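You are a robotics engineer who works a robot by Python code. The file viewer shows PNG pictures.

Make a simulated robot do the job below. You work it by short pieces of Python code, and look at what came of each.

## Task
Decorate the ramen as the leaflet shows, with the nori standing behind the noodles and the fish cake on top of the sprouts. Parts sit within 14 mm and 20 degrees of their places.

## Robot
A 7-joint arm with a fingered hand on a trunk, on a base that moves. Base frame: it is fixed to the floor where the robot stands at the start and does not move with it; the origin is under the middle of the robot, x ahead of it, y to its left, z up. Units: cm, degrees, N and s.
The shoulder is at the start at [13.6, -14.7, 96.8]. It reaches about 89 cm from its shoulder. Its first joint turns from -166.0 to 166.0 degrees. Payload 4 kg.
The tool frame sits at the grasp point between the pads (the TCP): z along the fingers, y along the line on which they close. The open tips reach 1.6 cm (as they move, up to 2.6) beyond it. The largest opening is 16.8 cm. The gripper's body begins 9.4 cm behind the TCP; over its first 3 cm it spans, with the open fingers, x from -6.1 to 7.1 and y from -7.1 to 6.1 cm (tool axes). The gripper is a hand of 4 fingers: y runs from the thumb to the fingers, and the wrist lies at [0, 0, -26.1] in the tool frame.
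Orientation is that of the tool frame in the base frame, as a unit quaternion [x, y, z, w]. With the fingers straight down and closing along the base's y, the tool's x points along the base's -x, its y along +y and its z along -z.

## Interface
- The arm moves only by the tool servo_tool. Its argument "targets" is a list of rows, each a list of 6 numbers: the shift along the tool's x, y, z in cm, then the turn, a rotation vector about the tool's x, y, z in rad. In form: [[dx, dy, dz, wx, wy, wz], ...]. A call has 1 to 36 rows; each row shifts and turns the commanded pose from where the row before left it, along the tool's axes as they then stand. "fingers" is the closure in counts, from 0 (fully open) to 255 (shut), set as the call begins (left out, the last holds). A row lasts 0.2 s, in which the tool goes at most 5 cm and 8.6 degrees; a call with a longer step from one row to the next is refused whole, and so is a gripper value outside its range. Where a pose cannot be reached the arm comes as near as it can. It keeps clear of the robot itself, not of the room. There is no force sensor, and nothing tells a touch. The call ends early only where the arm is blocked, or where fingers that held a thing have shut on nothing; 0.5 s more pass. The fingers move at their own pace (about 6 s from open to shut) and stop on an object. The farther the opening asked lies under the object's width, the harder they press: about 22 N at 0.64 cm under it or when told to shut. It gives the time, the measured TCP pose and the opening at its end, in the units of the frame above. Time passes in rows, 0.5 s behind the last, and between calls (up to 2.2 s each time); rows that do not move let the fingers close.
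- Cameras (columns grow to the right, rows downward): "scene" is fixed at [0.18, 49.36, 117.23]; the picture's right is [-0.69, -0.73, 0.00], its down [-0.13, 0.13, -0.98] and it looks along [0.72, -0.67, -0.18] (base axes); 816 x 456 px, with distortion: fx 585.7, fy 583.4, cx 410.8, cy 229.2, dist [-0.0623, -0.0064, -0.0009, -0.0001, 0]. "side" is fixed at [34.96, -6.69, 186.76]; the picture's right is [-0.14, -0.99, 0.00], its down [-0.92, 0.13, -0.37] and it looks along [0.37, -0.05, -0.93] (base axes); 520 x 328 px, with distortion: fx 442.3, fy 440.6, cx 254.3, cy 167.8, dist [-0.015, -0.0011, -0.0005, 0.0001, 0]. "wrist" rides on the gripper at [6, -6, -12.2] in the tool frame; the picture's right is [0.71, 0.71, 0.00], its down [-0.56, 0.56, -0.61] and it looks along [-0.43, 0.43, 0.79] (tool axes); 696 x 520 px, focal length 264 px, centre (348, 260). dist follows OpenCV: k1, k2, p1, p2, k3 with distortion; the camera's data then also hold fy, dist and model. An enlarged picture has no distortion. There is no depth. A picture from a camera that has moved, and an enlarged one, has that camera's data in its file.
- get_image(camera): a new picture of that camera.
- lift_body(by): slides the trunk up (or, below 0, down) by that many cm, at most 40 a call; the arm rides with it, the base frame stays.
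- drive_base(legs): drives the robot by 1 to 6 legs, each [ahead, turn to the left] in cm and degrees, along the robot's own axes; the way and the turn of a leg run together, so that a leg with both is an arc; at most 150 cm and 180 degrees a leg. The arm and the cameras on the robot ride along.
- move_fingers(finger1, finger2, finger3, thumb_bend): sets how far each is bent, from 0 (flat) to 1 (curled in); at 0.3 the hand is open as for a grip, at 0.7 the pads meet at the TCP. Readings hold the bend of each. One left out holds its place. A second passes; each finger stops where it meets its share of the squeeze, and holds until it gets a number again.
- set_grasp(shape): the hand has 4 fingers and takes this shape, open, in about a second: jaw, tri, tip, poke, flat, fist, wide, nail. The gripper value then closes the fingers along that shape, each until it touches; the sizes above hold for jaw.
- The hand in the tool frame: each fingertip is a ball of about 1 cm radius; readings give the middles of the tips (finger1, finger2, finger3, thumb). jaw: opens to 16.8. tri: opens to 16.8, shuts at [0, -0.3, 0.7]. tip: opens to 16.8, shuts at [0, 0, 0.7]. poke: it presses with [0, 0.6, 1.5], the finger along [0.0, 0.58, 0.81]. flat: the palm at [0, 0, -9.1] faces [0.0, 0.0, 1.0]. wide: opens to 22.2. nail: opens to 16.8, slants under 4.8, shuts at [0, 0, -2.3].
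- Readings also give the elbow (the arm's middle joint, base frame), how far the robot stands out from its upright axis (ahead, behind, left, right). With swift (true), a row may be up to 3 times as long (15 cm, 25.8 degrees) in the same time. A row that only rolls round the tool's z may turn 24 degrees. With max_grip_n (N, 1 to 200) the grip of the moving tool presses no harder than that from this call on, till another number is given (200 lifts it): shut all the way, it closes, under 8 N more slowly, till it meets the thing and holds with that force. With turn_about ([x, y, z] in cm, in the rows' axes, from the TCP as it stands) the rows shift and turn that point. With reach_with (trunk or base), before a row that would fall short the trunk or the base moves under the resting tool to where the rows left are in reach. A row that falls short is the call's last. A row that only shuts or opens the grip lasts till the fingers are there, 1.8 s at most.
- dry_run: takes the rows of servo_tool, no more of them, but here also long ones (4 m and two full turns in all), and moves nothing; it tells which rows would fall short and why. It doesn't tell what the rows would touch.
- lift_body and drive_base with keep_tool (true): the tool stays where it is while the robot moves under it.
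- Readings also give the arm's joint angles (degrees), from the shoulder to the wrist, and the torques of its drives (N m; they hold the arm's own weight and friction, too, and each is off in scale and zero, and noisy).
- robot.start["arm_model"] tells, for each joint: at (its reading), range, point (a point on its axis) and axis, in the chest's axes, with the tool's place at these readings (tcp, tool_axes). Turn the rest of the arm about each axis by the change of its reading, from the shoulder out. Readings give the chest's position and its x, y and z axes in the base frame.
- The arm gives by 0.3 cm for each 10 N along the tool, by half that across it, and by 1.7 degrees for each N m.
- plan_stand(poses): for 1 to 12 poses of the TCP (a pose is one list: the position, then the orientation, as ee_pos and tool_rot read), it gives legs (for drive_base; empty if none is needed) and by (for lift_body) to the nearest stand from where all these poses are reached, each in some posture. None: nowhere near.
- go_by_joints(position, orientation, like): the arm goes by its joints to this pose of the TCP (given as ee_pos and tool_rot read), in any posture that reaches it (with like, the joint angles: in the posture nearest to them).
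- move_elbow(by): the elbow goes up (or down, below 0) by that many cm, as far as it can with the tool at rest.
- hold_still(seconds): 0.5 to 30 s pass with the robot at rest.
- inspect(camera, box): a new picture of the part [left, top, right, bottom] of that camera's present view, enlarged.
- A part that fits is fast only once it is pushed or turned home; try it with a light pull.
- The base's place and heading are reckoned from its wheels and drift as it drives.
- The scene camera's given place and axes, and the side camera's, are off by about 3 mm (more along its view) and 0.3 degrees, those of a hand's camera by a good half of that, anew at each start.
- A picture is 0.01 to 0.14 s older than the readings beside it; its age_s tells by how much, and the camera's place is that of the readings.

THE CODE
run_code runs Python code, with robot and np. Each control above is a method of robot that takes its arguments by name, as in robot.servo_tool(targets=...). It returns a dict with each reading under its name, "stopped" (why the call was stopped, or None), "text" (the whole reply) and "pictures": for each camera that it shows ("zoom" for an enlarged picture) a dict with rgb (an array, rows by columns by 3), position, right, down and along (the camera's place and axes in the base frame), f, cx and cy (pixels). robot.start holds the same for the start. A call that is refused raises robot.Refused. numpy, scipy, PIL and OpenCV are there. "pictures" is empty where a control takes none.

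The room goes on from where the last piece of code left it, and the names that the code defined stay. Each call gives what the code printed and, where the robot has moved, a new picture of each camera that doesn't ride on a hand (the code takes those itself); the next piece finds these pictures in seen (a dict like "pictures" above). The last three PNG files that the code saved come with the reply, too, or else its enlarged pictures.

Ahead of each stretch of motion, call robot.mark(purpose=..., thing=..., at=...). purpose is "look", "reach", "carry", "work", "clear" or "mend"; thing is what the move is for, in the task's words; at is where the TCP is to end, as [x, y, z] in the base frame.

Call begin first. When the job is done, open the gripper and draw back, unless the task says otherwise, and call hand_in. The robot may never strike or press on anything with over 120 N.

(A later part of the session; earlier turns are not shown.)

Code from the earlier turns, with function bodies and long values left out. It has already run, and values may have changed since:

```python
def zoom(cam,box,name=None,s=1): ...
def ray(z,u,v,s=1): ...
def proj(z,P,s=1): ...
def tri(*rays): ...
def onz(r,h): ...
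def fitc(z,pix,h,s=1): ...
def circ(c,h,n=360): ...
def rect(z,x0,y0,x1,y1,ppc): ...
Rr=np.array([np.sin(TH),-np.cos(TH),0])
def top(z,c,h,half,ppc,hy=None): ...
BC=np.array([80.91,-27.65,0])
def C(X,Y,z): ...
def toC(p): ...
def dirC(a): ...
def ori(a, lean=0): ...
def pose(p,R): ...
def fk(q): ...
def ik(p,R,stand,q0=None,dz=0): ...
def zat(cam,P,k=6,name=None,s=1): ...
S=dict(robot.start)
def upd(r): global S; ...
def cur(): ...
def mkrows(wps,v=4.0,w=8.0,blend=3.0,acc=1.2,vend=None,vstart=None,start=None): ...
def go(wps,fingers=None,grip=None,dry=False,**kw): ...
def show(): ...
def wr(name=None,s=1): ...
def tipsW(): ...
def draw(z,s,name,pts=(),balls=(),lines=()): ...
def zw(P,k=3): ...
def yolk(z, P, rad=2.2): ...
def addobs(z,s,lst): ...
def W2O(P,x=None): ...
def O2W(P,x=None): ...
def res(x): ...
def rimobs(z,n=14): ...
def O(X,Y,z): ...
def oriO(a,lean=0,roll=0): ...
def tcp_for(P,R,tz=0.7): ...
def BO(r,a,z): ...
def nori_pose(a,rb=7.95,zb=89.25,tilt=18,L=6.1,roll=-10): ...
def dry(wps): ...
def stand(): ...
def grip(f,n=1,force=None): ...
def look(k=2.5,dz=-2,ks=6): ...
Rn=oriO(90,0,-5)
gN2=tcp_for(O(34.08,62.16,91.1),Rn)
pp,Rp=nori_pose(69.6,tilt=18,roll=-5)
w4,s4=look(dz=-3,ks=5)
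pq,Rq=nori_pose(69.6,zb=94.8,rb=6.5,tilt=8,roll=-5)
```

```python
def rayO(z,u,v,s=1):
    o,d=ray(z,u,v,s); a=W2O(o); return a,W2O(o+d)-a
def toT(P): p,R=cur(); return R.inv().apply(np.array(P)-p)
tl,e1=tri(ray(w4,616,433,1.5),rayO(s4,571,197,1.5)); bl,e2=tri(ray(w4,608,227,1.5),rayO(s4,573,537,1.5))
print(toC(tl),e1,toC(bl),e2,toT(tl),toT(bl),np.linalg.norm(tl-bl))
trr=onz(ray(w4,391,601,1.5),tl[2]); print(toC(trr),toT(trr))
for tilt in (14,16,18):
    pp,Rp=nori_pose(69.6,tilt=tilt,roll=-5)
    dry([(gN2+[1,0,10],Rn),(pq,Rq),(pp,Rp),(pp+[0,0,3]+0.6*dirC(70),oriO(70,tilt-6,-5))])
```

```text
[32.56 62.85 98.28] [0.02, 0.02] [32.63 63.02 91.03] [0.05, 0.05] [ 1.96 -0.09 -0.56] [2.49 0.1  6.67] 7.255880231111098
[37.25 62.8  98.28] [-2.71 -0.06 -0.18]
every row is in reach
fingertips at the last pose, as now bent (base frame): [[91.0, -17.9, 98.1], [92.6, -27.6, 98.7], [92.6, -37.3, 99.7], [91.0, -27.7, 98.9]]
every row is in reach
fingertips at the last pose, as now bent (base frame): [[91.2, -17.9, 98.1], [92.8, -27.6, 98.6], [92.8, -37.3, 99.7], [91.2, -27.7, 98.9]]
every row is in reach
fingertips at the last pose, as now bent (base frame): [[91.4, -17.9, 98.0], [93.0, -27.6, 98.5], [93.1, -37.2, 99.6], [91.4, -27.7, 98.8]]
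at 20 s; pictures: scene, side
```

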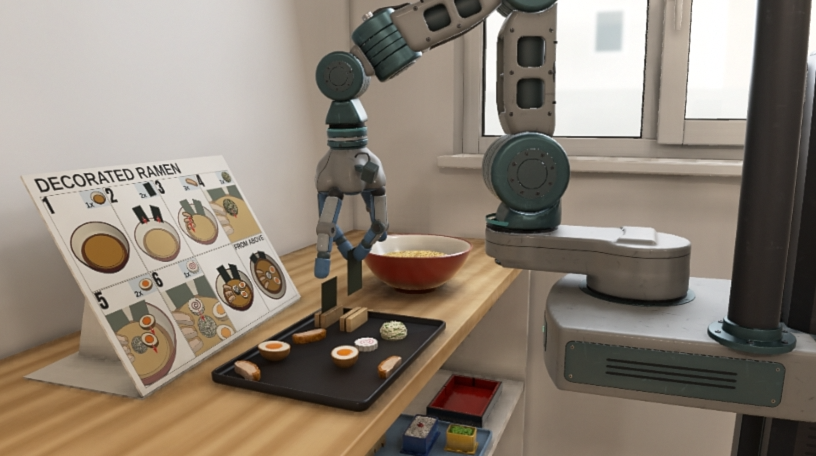

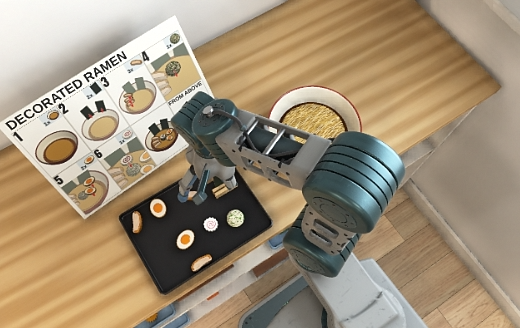

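```python
def nori_pose2(a,bt,rb=7.95,zb=89.25,tilt=18,roll=-4.4):
    R=oriO(a,tilt,roll); return BO(rb,a,zb)-R.apply(bt),R
NT=np.array([[1.96,-0.09,-0.56],[2.49,0.1,6.67],[-2.18,0.13,7.05],[-2.71,-0.06,-0.18],[1.96,-0.09,-0.56]])
bt=(NT[1]+NT[2])/2
pp,Rp=nori_pose2(69.6,bt); pq,Rq=nori_pose2(69.6,bt,rb=6,zb=95,tilt=6); pr,Rr_=nori_pose2(69.6,bt,rb=8.05,zb=90.9,tilt=16)
robot.mark(purpose='carry',thing='nori',at=[float(x) for x in pp])
wp=[(gN2+3*Rr+[0,0,10.3],Rn),(pq,Rq),(pr,Rr_)]
go(wp,v=3,acc=0.8,vend=0.4,dry=True)
go(wp,v=3,acc=0.8,vend=0.4); show()
def fromT(P): p,R=cur(); return R.apply(P)+p
bowl=[circ([BC[0],BC[1],11.02],93.2),circ([BC[0],BC[1],8.74],89.6),circ([BC[0],BC[1],7.3],90.35)]
w5=zw(fromT([0,0,4]),2.0); draw(w5,1.8,'a.png',lines=[W2O(c) for c in bowl]+[fromT(NT)])
s5=zat('scene',O2W(fromT([0,0,3])),5); draw(s5,1.5,'b.png',lines=[O2W(fromT(NT))],balls=O2W(tipsW()));
```

```text
18 every row is in reach
fingertips at the last pose, as now bent (base frame): [[90.6, -17.6, 97.0], [92.1, -27.3, 97.3], [92.2, -37.0, 98.3], [90.6, -27.4, 97.7]]
t 24.2 C [63.18 71.79 98.21] yaz 68.7 z [-0.03 -0.28 -0.96] gap 0.04 bend [0.27, 0.71, 0.28, 0.72] 
 tips [[9.79, 0.05, 0.41], [0.03, 0.8, 0.63], [-9.74, 0.0, 0.41], [0.03, -0.85, 0.62]] 
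 q [29.2, -13.1, 34.5, 76.7, 27.6, 84.4, -21.3] tau [-1.27, -0.12, -14.45, -6.27, 0.12, 0.4, 0.01] chest [31.61, -30.9, 110.25]
at 24 s; pictures: scene, side, a.png, b.png
```

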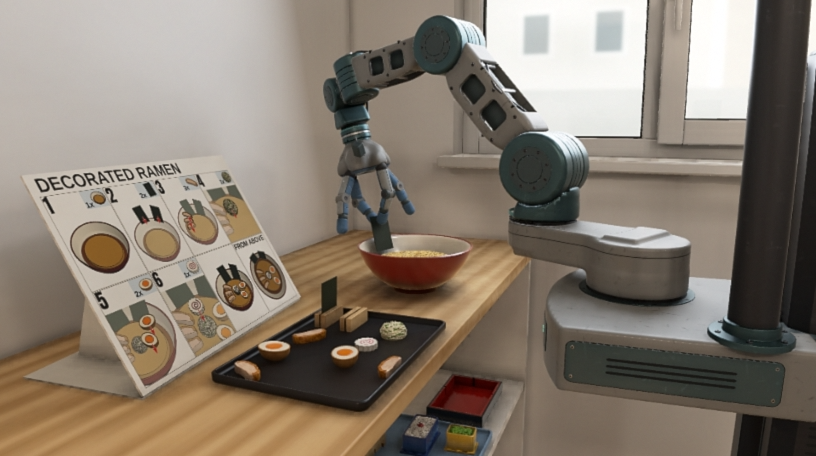

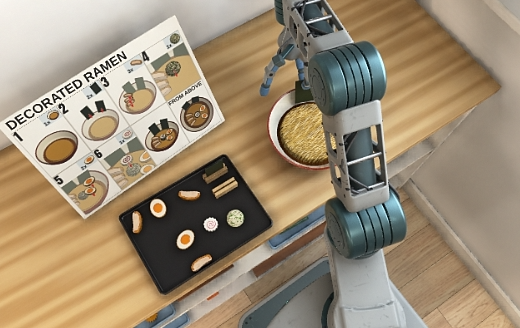

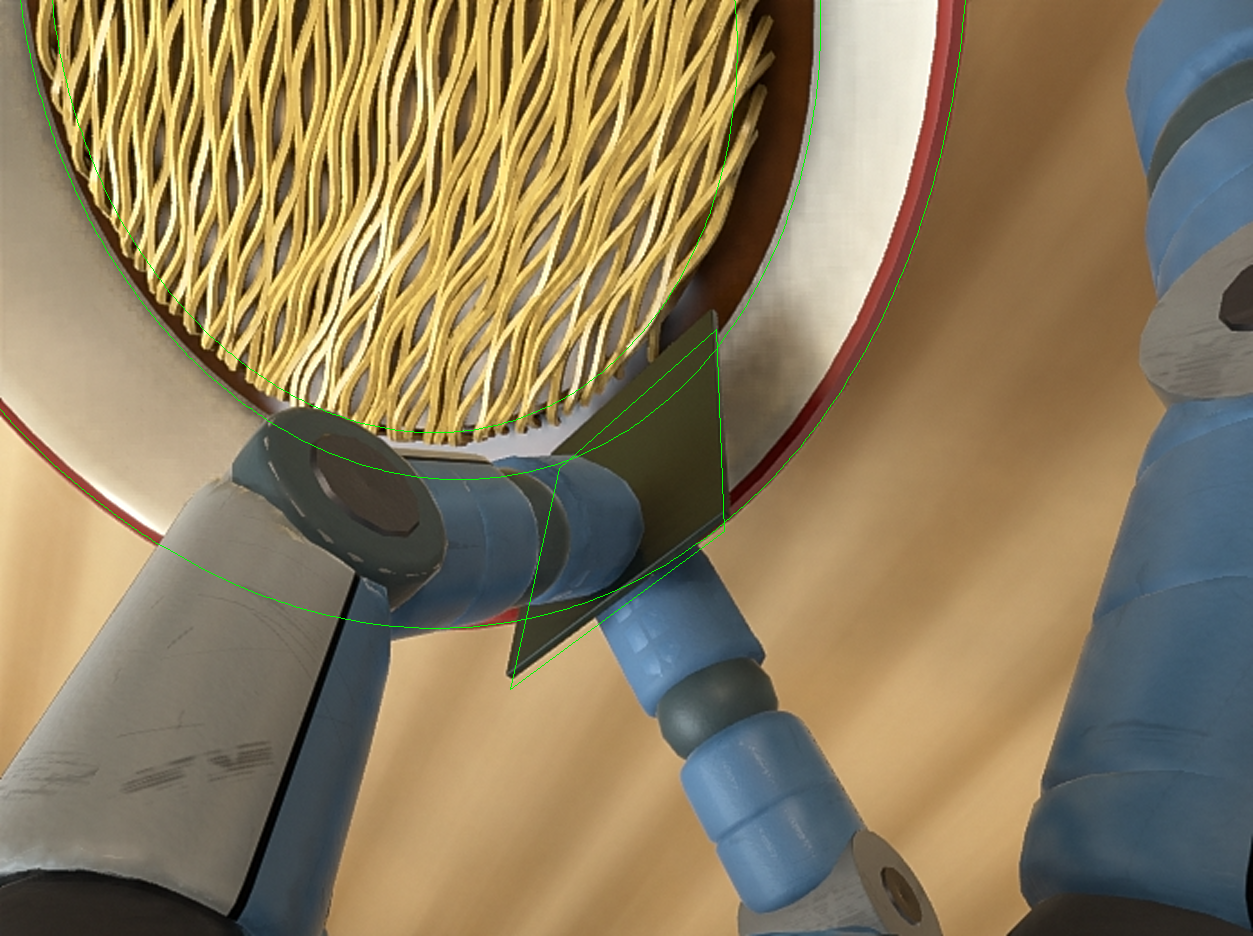

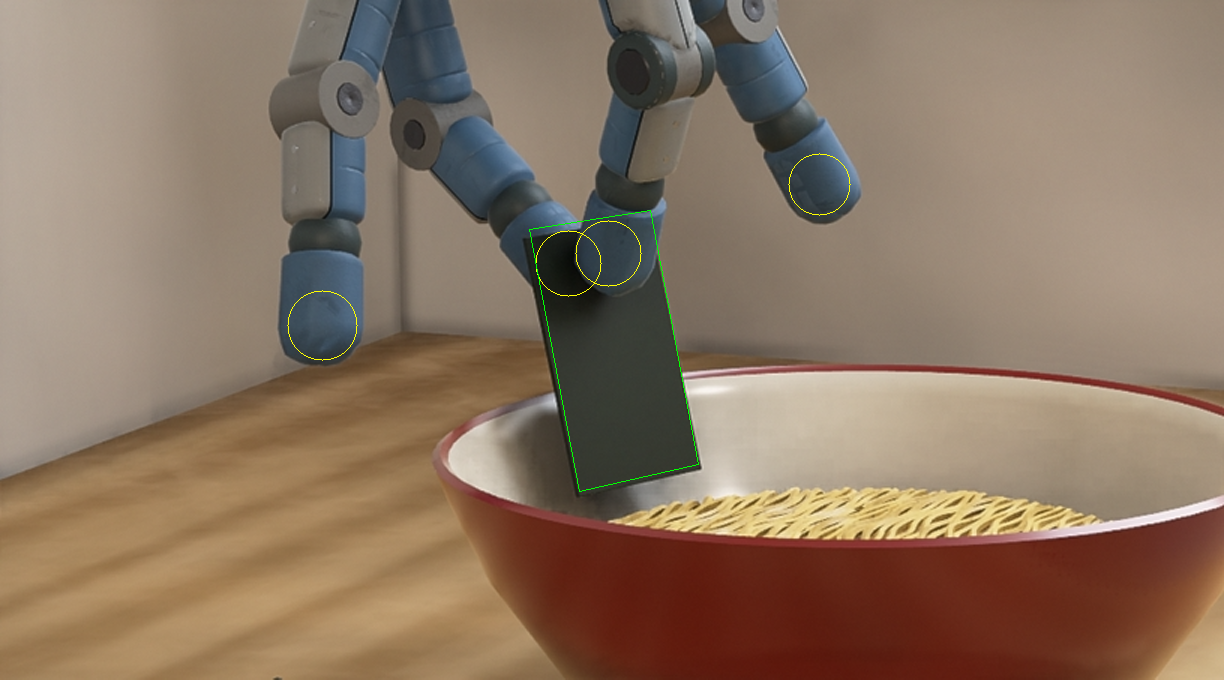

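```python
print(toC(pr))
NT=NT+[0,-0.03,0.17]; bt=(NT[1]+NT[2])/2
pp,Rp=nori_pose2(69.6,bt,rb=7.92,zb=89.2,tilt=18)
dry([(pp,Rp)])
go([(pp,Rp)],v=0.7,acc=0.3); show(); print(toC(pp))
w6=zw(fromT([0,0,4]),2.5); draw(w6,1.5,'a.png',lines=[fromT(NT)])
s6=zat('scene',O2W(fromT([0,0,3])),6); draw(s6,1.5,'b.png',lines=[O2W(fromT(NT))])
t6=zat('side',O2W(fromT([0,0,5])),6); draw(t6,2,'c.png');
```

```text
[63.08 71.68 97.97]
every row is in reach
fingertips at the last pose, as now bent (base frame): [[90.6, -17.6, 95.1], [92.1, -27.3, 95.4], [92.2, -36.9, 96.5], [90.6, -27.4, 95.9]]
t 25.6 C [63.17 71.86 96.3 ] yaz 68.9 z [-0.04 -0.31 -0.95] gap 0.04 bend [0.27, 0.71, 0.28, 0.72] 
 tips [[9.79, 0.05, 0.41], [0.03, 0.8, 0.63], [-9.74, 0.0, 0.41], [0.03, -0.85, 0.62]] 
 q [28.4, -11.4, 37.7, 75.7, 24.7, 84.2, -19.4] tau [-0.98, 0.02, -13.65, -5.72, 0.13, 0.65, 0.02] chest [31.63, -30.91, 110.26]
[63.13 71.85 96.36]
at 26 s; pictures: scene, side, a.png, b.png, c.png
```

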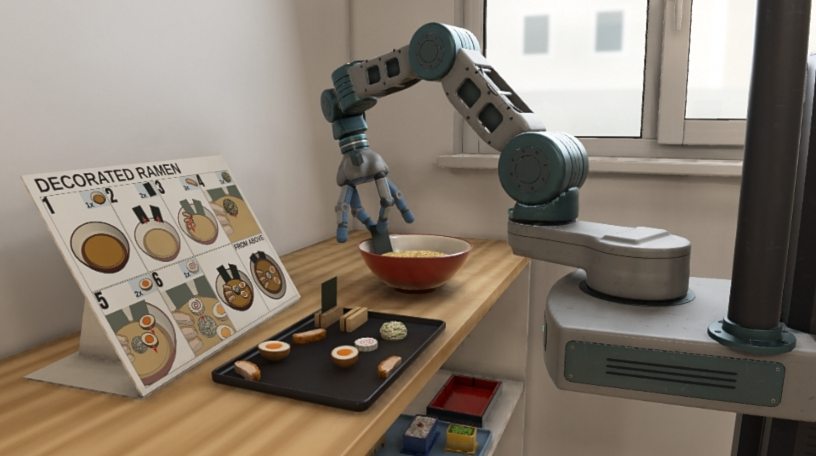

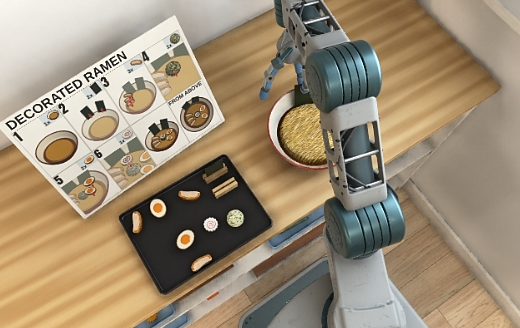

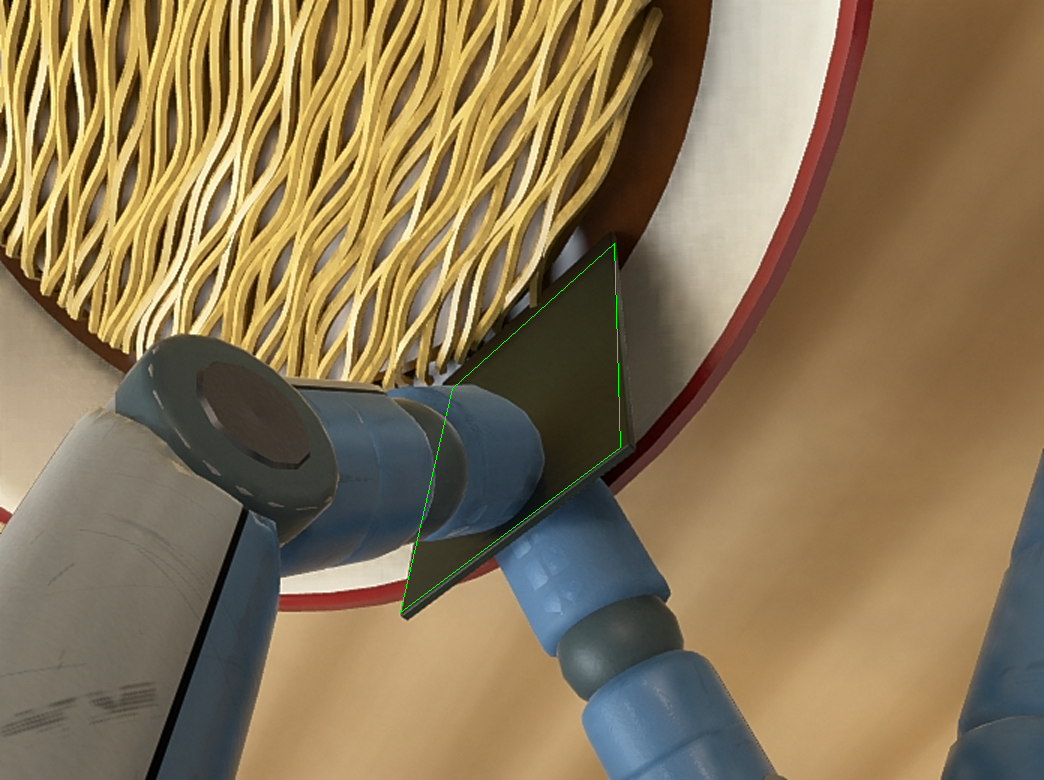

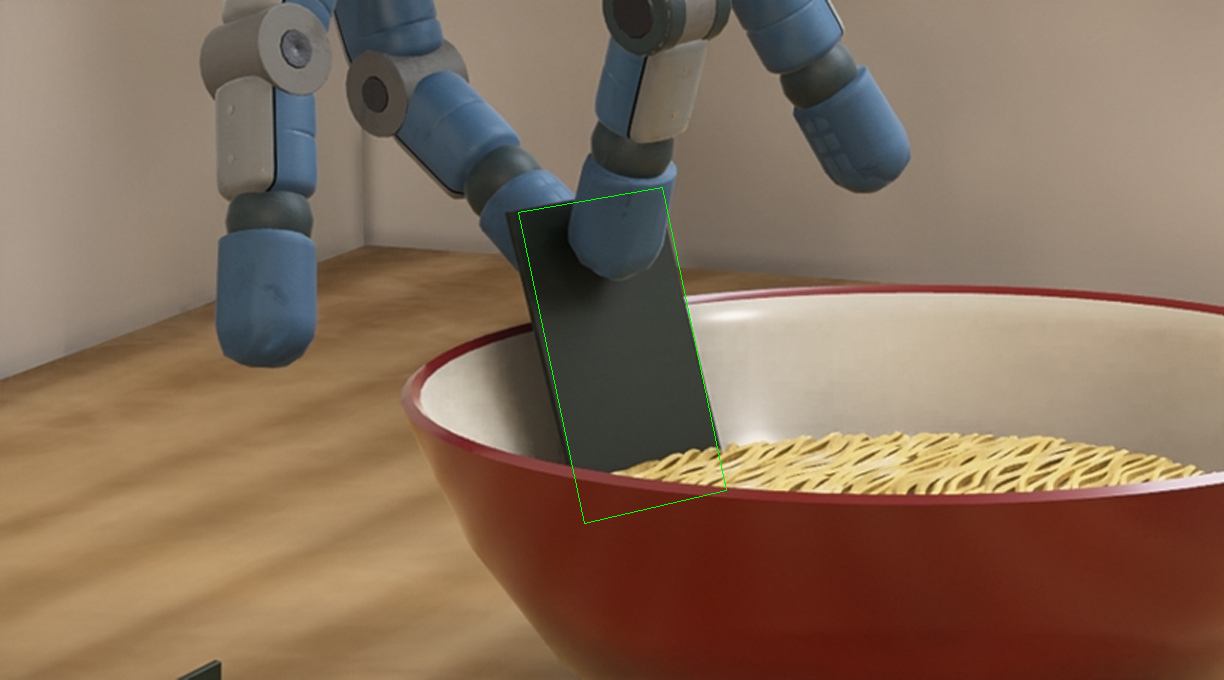

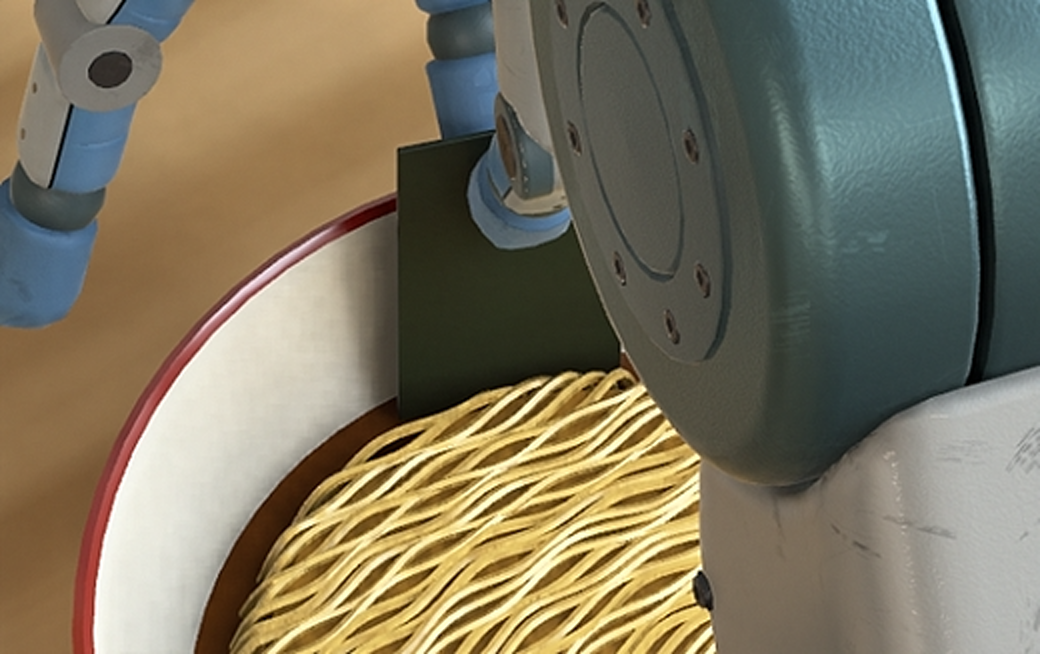

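```python
robot.mark(purpose='clear',thing='nori',at=[float(x) for x in pp+[0,0,3]])
grip(226); show()
w6=zw(fromT([0,0,4]),2.5); draw(w6,1.5,'a.png')
s6=zat('scene',O2W(fromT([0,0,3])),6); draw(s6,1.5,'b.png');
```

```text
t 26.9 C [63.1  71.83 96.24] yaz 68.9 z [-0.04 -0.31 -0.95] gap 1.91 bend [0.05, 0.66, 0.06, 0.66] 
 tips [[12.37, 0.0, -1.17], [0.03, 1.92, 0.57], [-12.31, 0.02, -1.07], [0.01, -1.88, 0.7]] 
 q [28.3, -11.2, 37.7, 75.9, 24.3, 84.1, -19.2] tau [-0.43, -0.1, -15.04, -6.76, 0.25, 0.55, -0.04] chest [31.63, -30.9, 110.25]
at 27 s; pictures: scene, side, a.png, b.png
```

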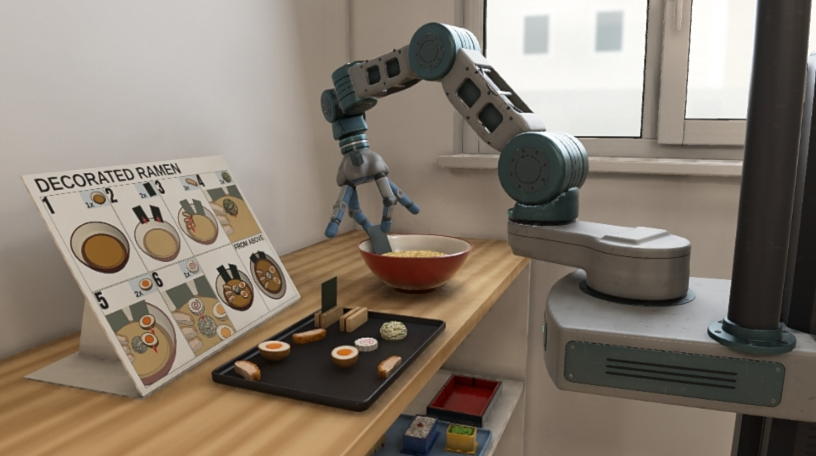

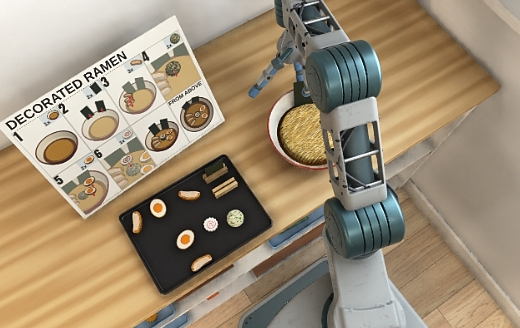

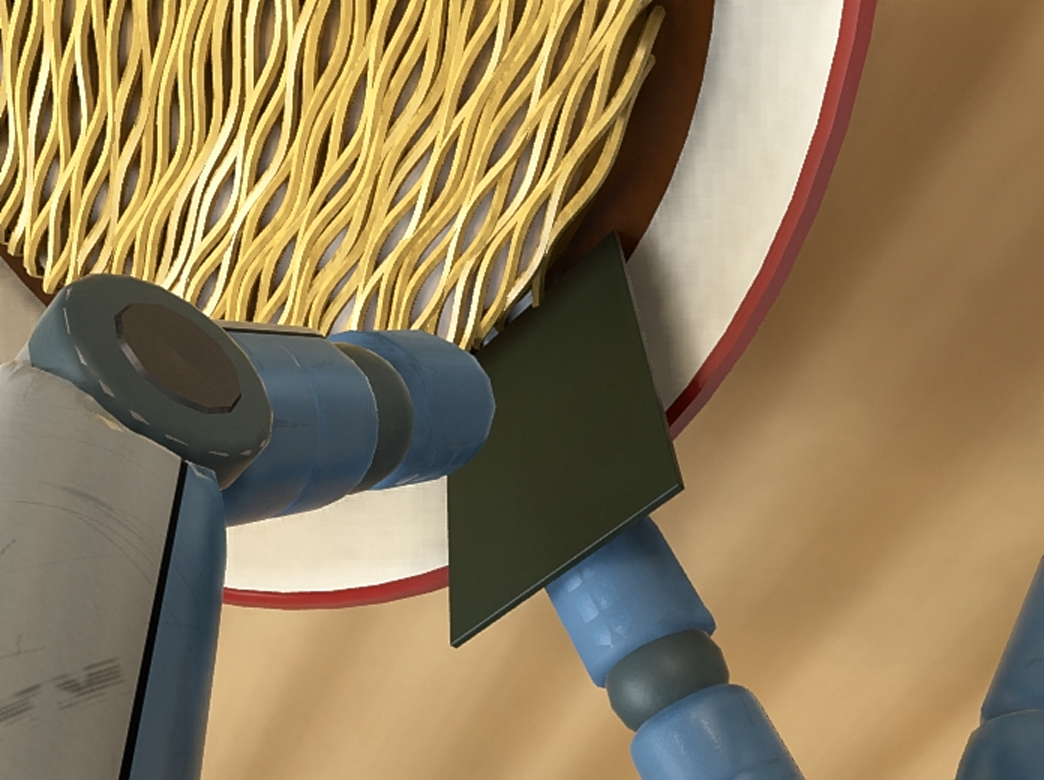

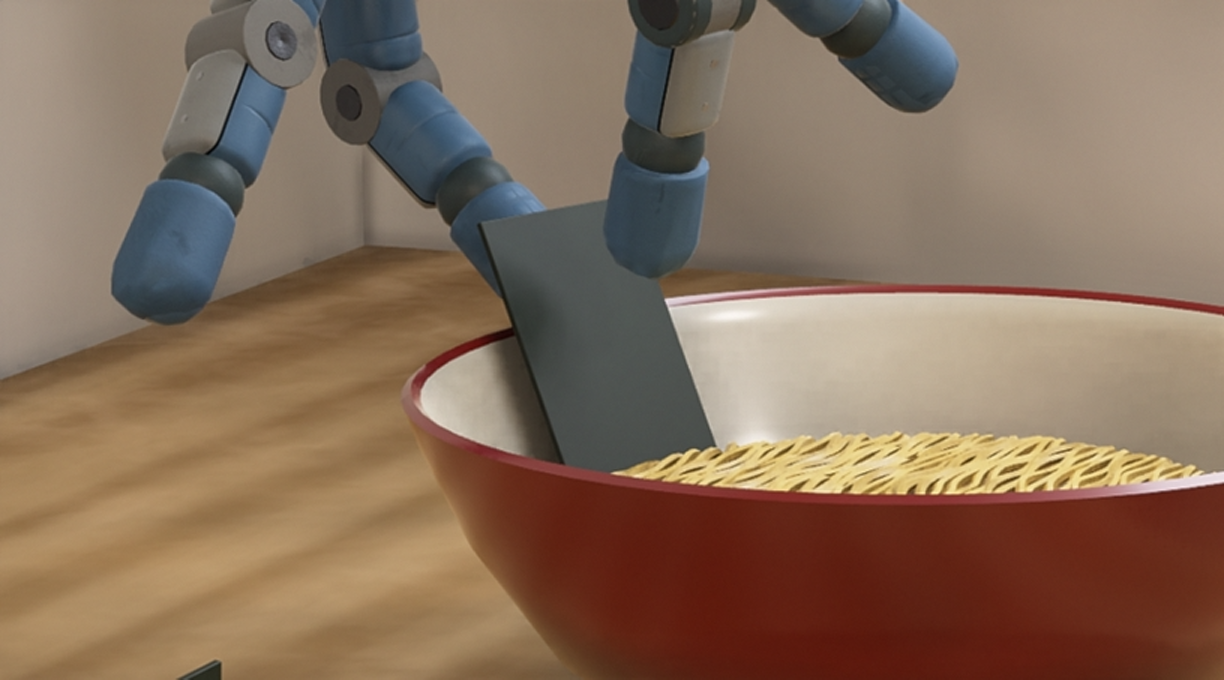

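```python
Rn1=oriO(90,0,0); gN1=tcp_for(O(34.05,66.66,91.05),Rn1)
p0=cur()[0]
wpA=[(p0+1.3*dirC(70)+[0,0,0.2],oriO(69.6,15,-4)),(p0+1.9*dirC(70)+[0,0,3.5],oriO(72,7,-2)),(gN1+2*Rr+[0,0,7],Rn1),(gN1+[0,0,3],Rn1),(gN1,Rn1)]
bt0=np.array([0,0,6.9])
pp,Rp=nori_pose2(110.4,bt0,tilt=17,roll=0); pq,Rq=nori_pose2(110.4,bt0,rb=7,zb=95,tilt=6,roll=0)
dry(wpA+[(gN1+[0,0,10.3],Rn1),(pq,Rq),(pp,Rp),(pp+1.3*dirC(110),oriO(110,14)),(pp+1.9*dirC(110)+[0,0,3.5],oriO(110,6))])
print(ik(pp,Rp,stand(),np.array(S['joint angles']),5.5))
```

```text
every row is in reach
fingertips at the last pose, as now bent (base frame): [[81.6, -11.1, 101.0], [91.4, -18.7, 99.0], [98.7, -28.7, 100.9], [88.7, -21.3, 99.3]]
(array([ 28.06, -24.33,  30.28,  87.64,  27.84,  76.37, -48.42]), np.float64(0.0007134643074291196))
at 27 s; pictures: scene, side
```

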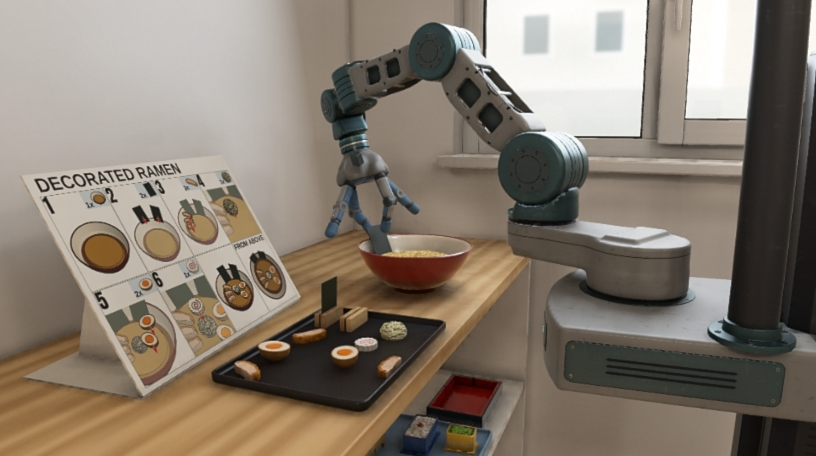

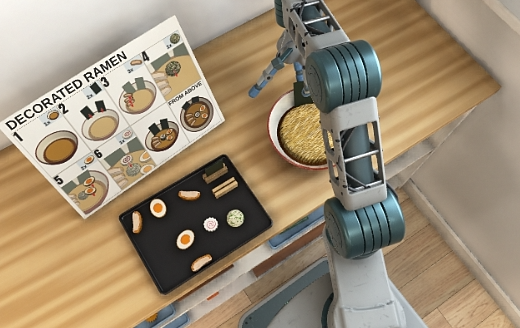

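```python
go(wpA[:2],v=2,acc=0.8,vstart=0.25,blend=0.8)
robot.mark(purpose='reach',thing='nori',at=[float(x) for x in gN1])
go(wpA[2:],v=4,acc=1.0,vend=0.4); show(); print(toC(gN1))
w7,s7=look()
t7=zat('side',BC+[0,0,92],4); draw(t7,2,'c.png');
```

```text
t 32.4 C [34.97 67.41 92.35] yaz 89.2 z [ 0.  0. -1.] gap 1.91 bend [0.05, 0.66, 0.05, 0.66] 
 tips [[12.42, -0.02, -1.11], [0.03, 1.92, 0.57], [-12.46, -0.01, -1.15], [0.01, -1.88, 0.7]] 
 q [5.1, -18.1, 7.4, 126.9, 0.2, 45.6, 15.0] tau [-0.52, -0.25, -8.73, -5.67, 0.03, 0.02, -0.1] chest [31.62, -30.9, 110.28]
[34.96 67.5  92.23]
at 32 s; pictures: scene, side, a.png, b.png, c.png
```

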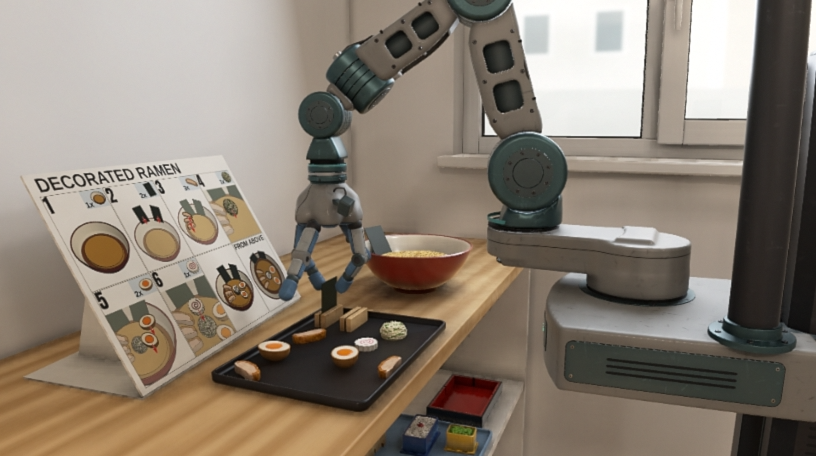

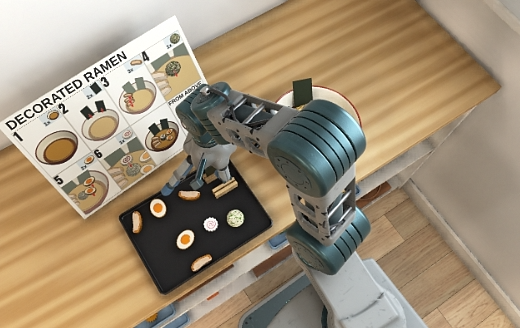

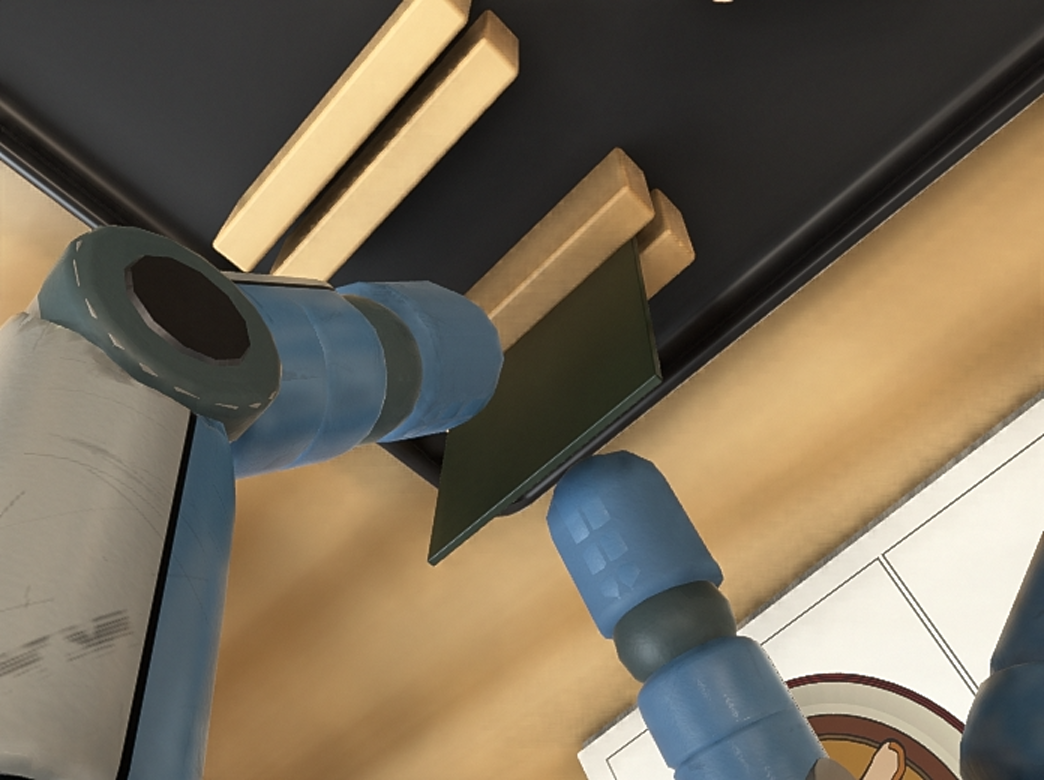

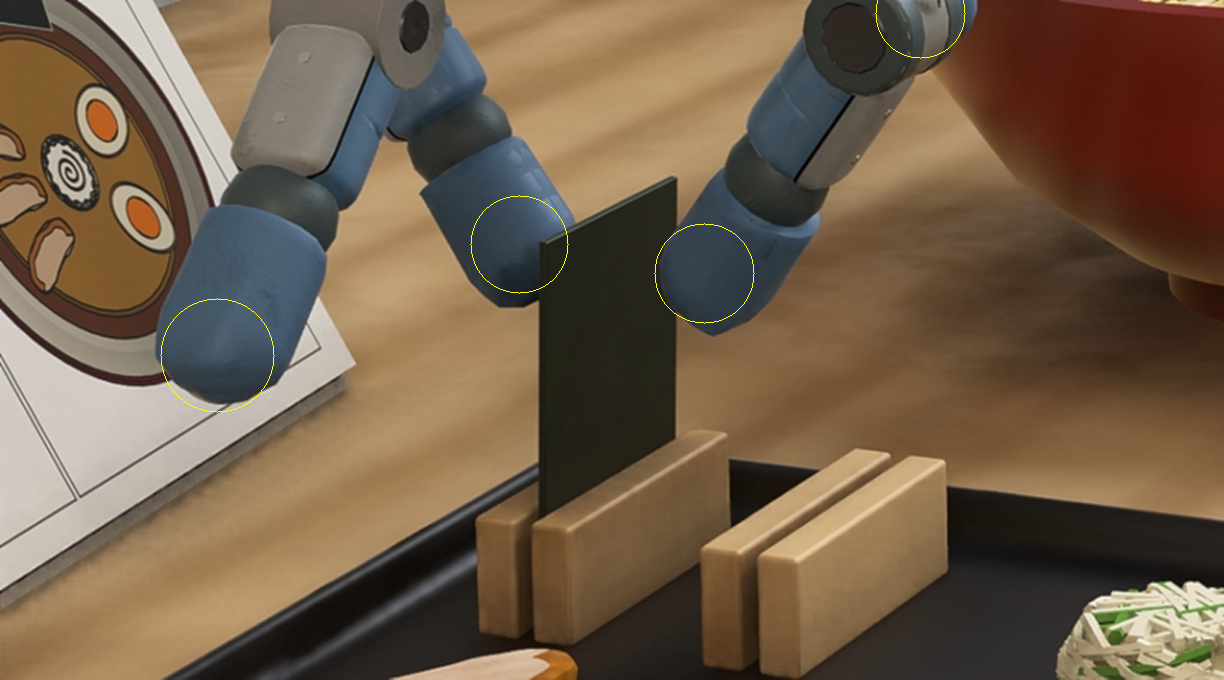

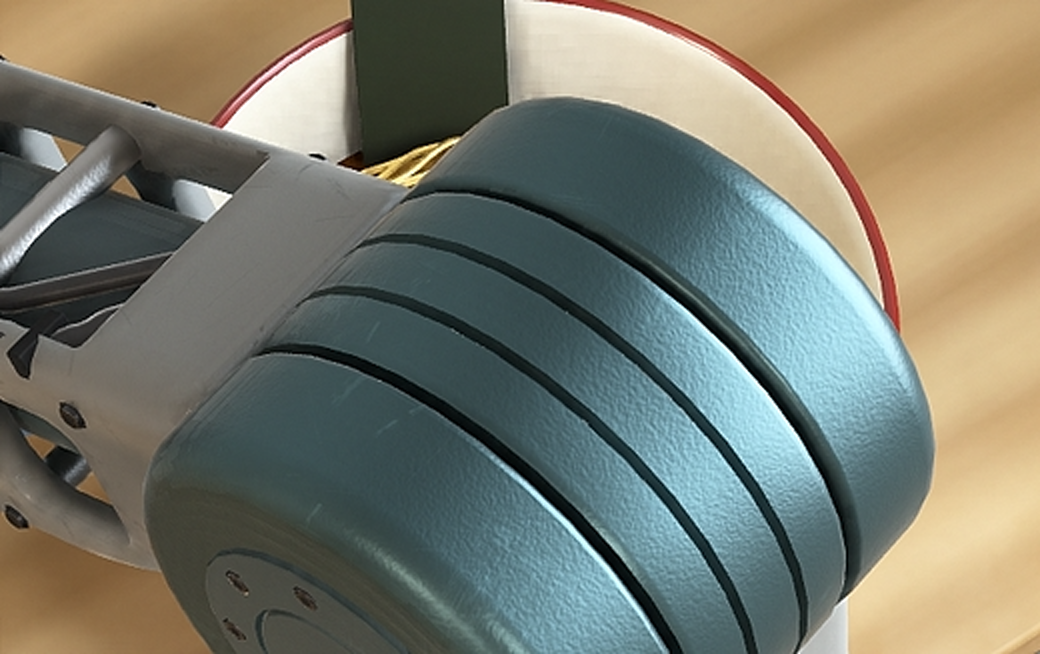

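```python
a=onz(ray(w7,660,379,1.5),92.66); b=onz(ray(w7,432,562,1.5),92.66); print(toT(a),toT(b))
grip(255,force=6); show()
top_t=(toT(a)+toT(b))/2
NT=np.array([[2.35,0,0],[2.35,0.1,7.3],[-2.35,0.1,7.3],[-2.35,0,0],[2.35,0,0]])+[top_t[0],-0.05,top_t[2]+0.05]
bt=(NT[1]+NT[2])/2; print(bt)
pp,Rp=nori_pose2(110.4,bt,tilt=18,roll=0); pq,Rq=nori_pose2(110.4,bt,rb=7.5,zb=95,tilt=7,roll=0); pr,Rr_=nori_pose2(110.4,bt,rb=8.0,zb=90.8,tilt=16,roll=0)
robot.mark(purpose='carry',thing='nori',at=[float(x) for x in pp])
p0=cur()[0]
wp=[(p0+[0,0,10.3],Rn1),(pq,Rq),(pr,Rr_)]
go(wp,v=3,acc=0.8,vstart=0.4,vend=0.4); show(); print(toC(pr))
w8=zw(fromT([0,0,4]),2.0); draw(w8,1.8,'a.png',lines=[W2O(c) for c in bowl]+[fromT(NT)])
s8=zat('scene',O2W(fromT([0,0,3])),6); draw(s8,1.5,'b.png',lines=[O2W(fromT(NT))])
t8=zat('side',O2W(fromT([0,0,5])),6); draw(t8,2,'c.png',lines=[O2W(fromT(NT))]);
```

```text
[ 2.41  0.24 -0.31] [-2.29  0.24 -0.31]
t 33.8 C [34.97 67.44 92.37] yaz 89.2 z [ 0.  0. -1.] gap 0.03 bend [0.06, 0.7, 0.07, 0.71] 
 tips [[12.22, 0.01, -1.12], [0.07, 0.84, 0.58], [-12.22, 0.03, -1.18], [0.02, -0.7, 0.68]] 
 q [5.1, -18.1, 7.4, 126.9, 0.2, 45.6, 15.0] tau [-0.63, -0.25, -8.52, -5.92, -0.01, 0.06, -0.04] chest [31.63, -30.89, 110.28]
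[0.07 0.05 7.06]
t 38.3 C [56.56 71.71 98.09] yaz 109.7 z [ 0.09 -0.26 -0.96] gap 0.0 bend [0.27, 0.7, 0.27, 0.7] 
 tips [[9.72, 0.0, 0.51], [0.07, 0.84, 0.58], [-9.83, -0.07, 0.51], [0.02, -0.7, 0.68]] 
 q [25.2, -20.2, 27.7, 88.1, 29.2, 77.5, -51.3] tau [-1.1, -0.09, -13.08, -6.42, 0.45, 0.35, -0.04] chest [31.63, -30.9, 110.28]
[56.61 71.72 98.06]
at 38 s; pictures: scene, side, a.png, b.png, c.png
```

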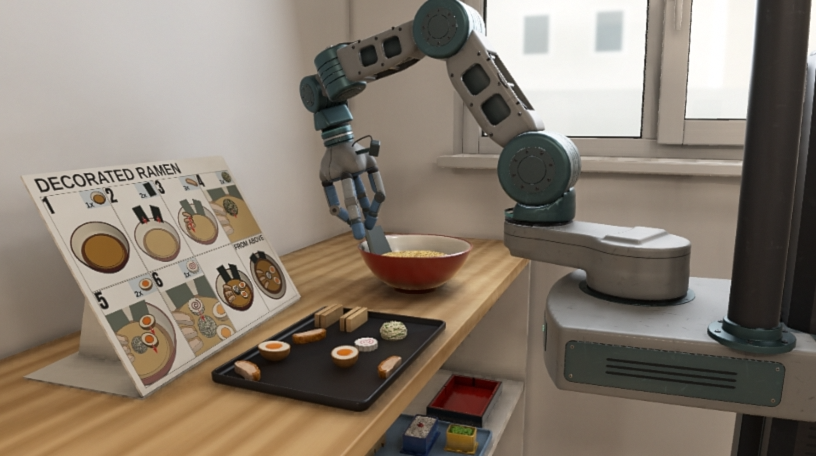

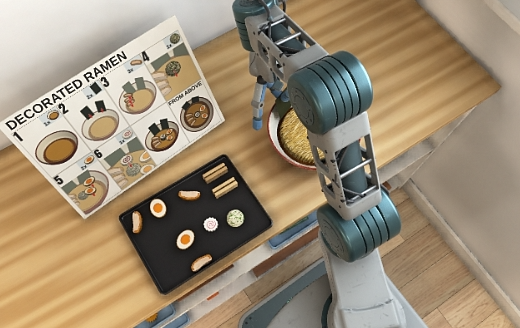

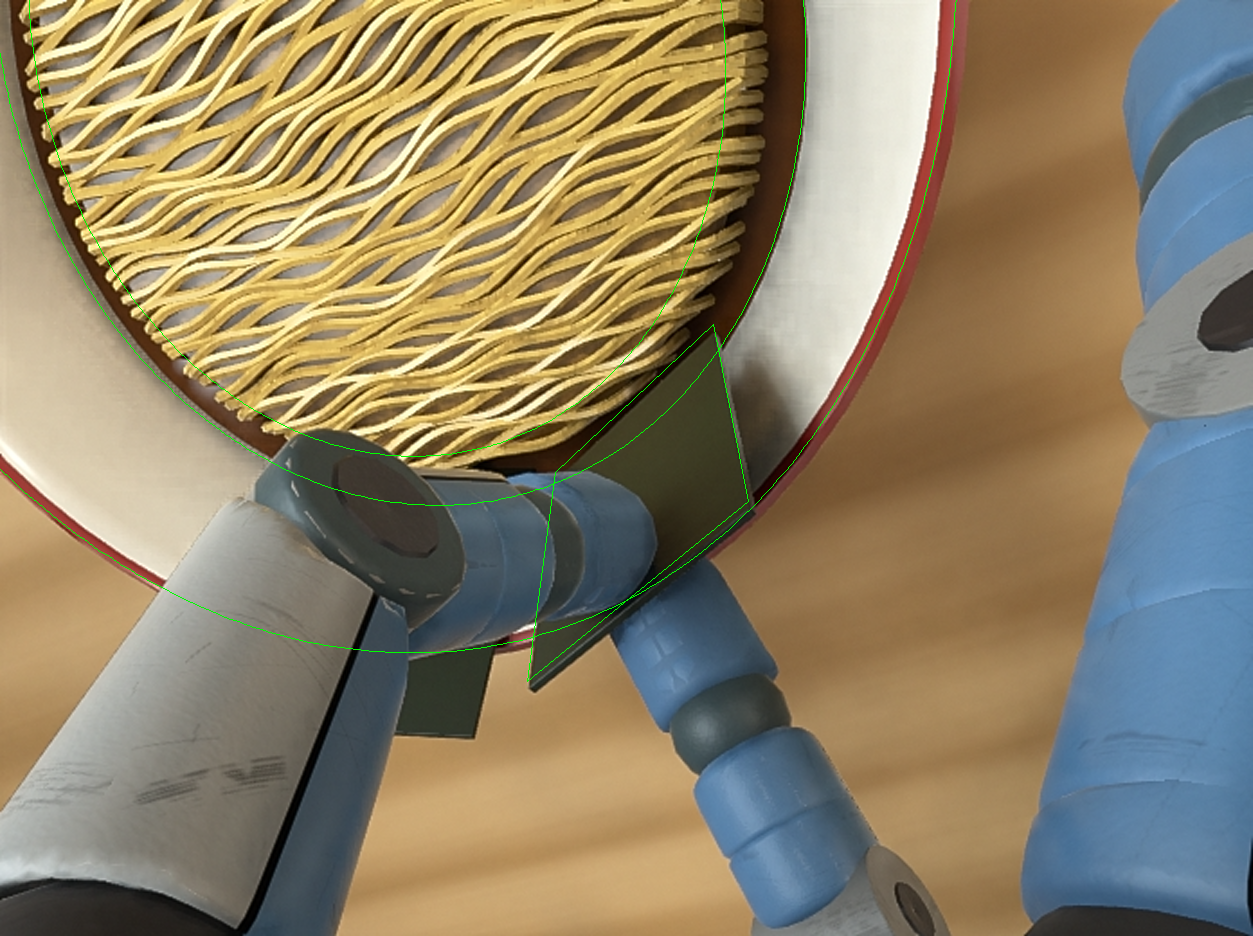

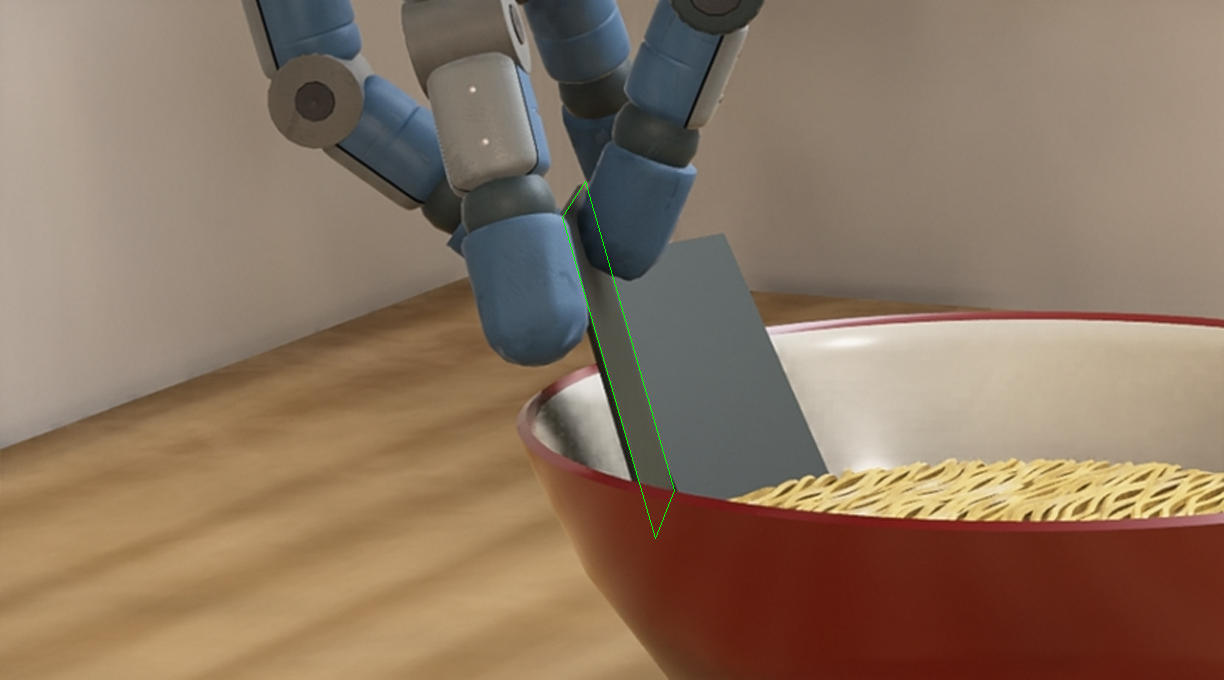

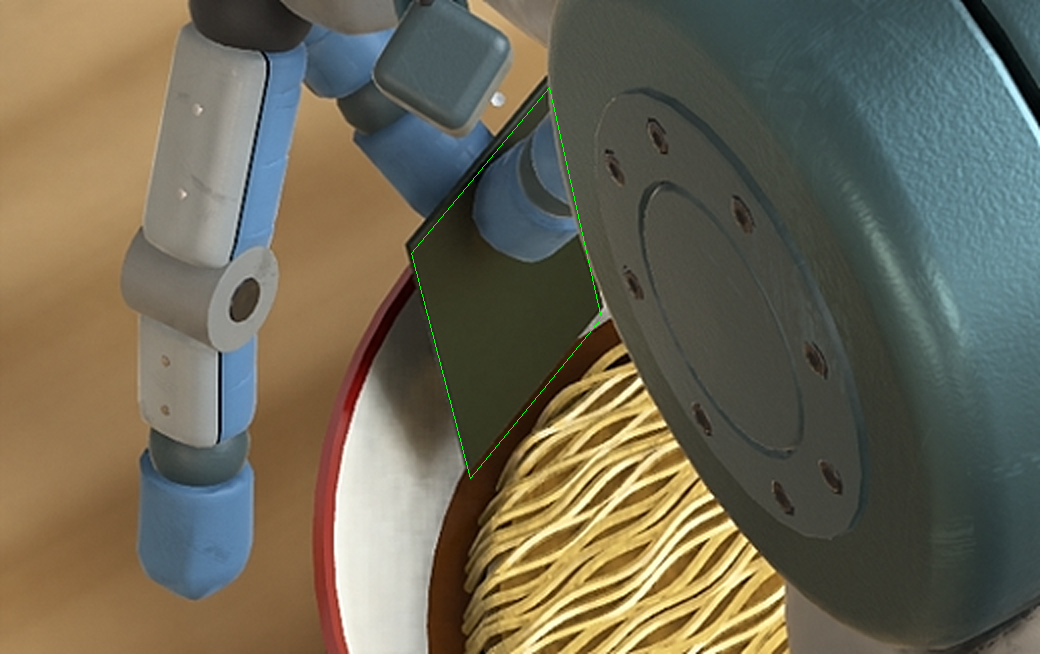

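```python
pp,Rp=nori_pose2(110.4,bt,rb=7.85,zb=89.35,tilt=18,roll=0)
go([(pp,Rp)],v=0.7,acc=0.3); show(); print(toC(pp))
w9=zw(fromT([0,0,4]),2.5); draw(w9,1.5,'a.png',lines=[fromT(NT)])
robot.mark(purpose='clear',thing='nori',at=[float(x) for x in pp+1.9*dirC(110)+[0,0,3.5]])
grip(226); show()
w9=zw(fromT([0,0,4]),2.5); draw(w9,1.5,'b.png')
s9=zat('scene',O2W(fromT([0,0,3])),6); draw(s9,1.5,'c.png');
```

```text
t 39.5 C [56.57 71.79 96.43] yaz 109.7 z [ 0.11 -0.29 -0.95] gap 0.0 bend [0.27, 0.7, 0.27, 0.7] 
 tips [[9.72, 0.0, 0.51], [0.07, 0.84, 0.58], [-9.83, -0.07, 0.51], [0.02, -0.7, 0.68]] 
 q [24.5, -20.5, 30.9, 87.0, 31.5, 76.6, -52.1] tau [-1.44, -0.65, -13.11, -6.29, 0.38, 0.37, 0.0] chest [31.62, -30.92, 110.28]
[56.58 71.8  96.54]
t 40.9 C [56.57 71.81 96.42] yaz 109.7 z [ 0.11 -0.29 -0.95] gap 1.91 bend [0.08, 0.66, 0.05, 0.66] 
 tips [[12.12, 0.02, -0.98], [-0.01, 1.87, 0.6], [-12.3, -0.04, -1.16], [0.02, -1.88, 0.69]] 
 q [24.5, -20.5, 30.9, 87.0, 31.5, 76.6, -52.1] tau [-0.71, -0.2, -13.59, -6.07, 0.39, 0.43, -0.02] chest [31.63, -30.9, 110.28]
at 41 s; pictures: scene, side, a.png, b.png, c.png
```

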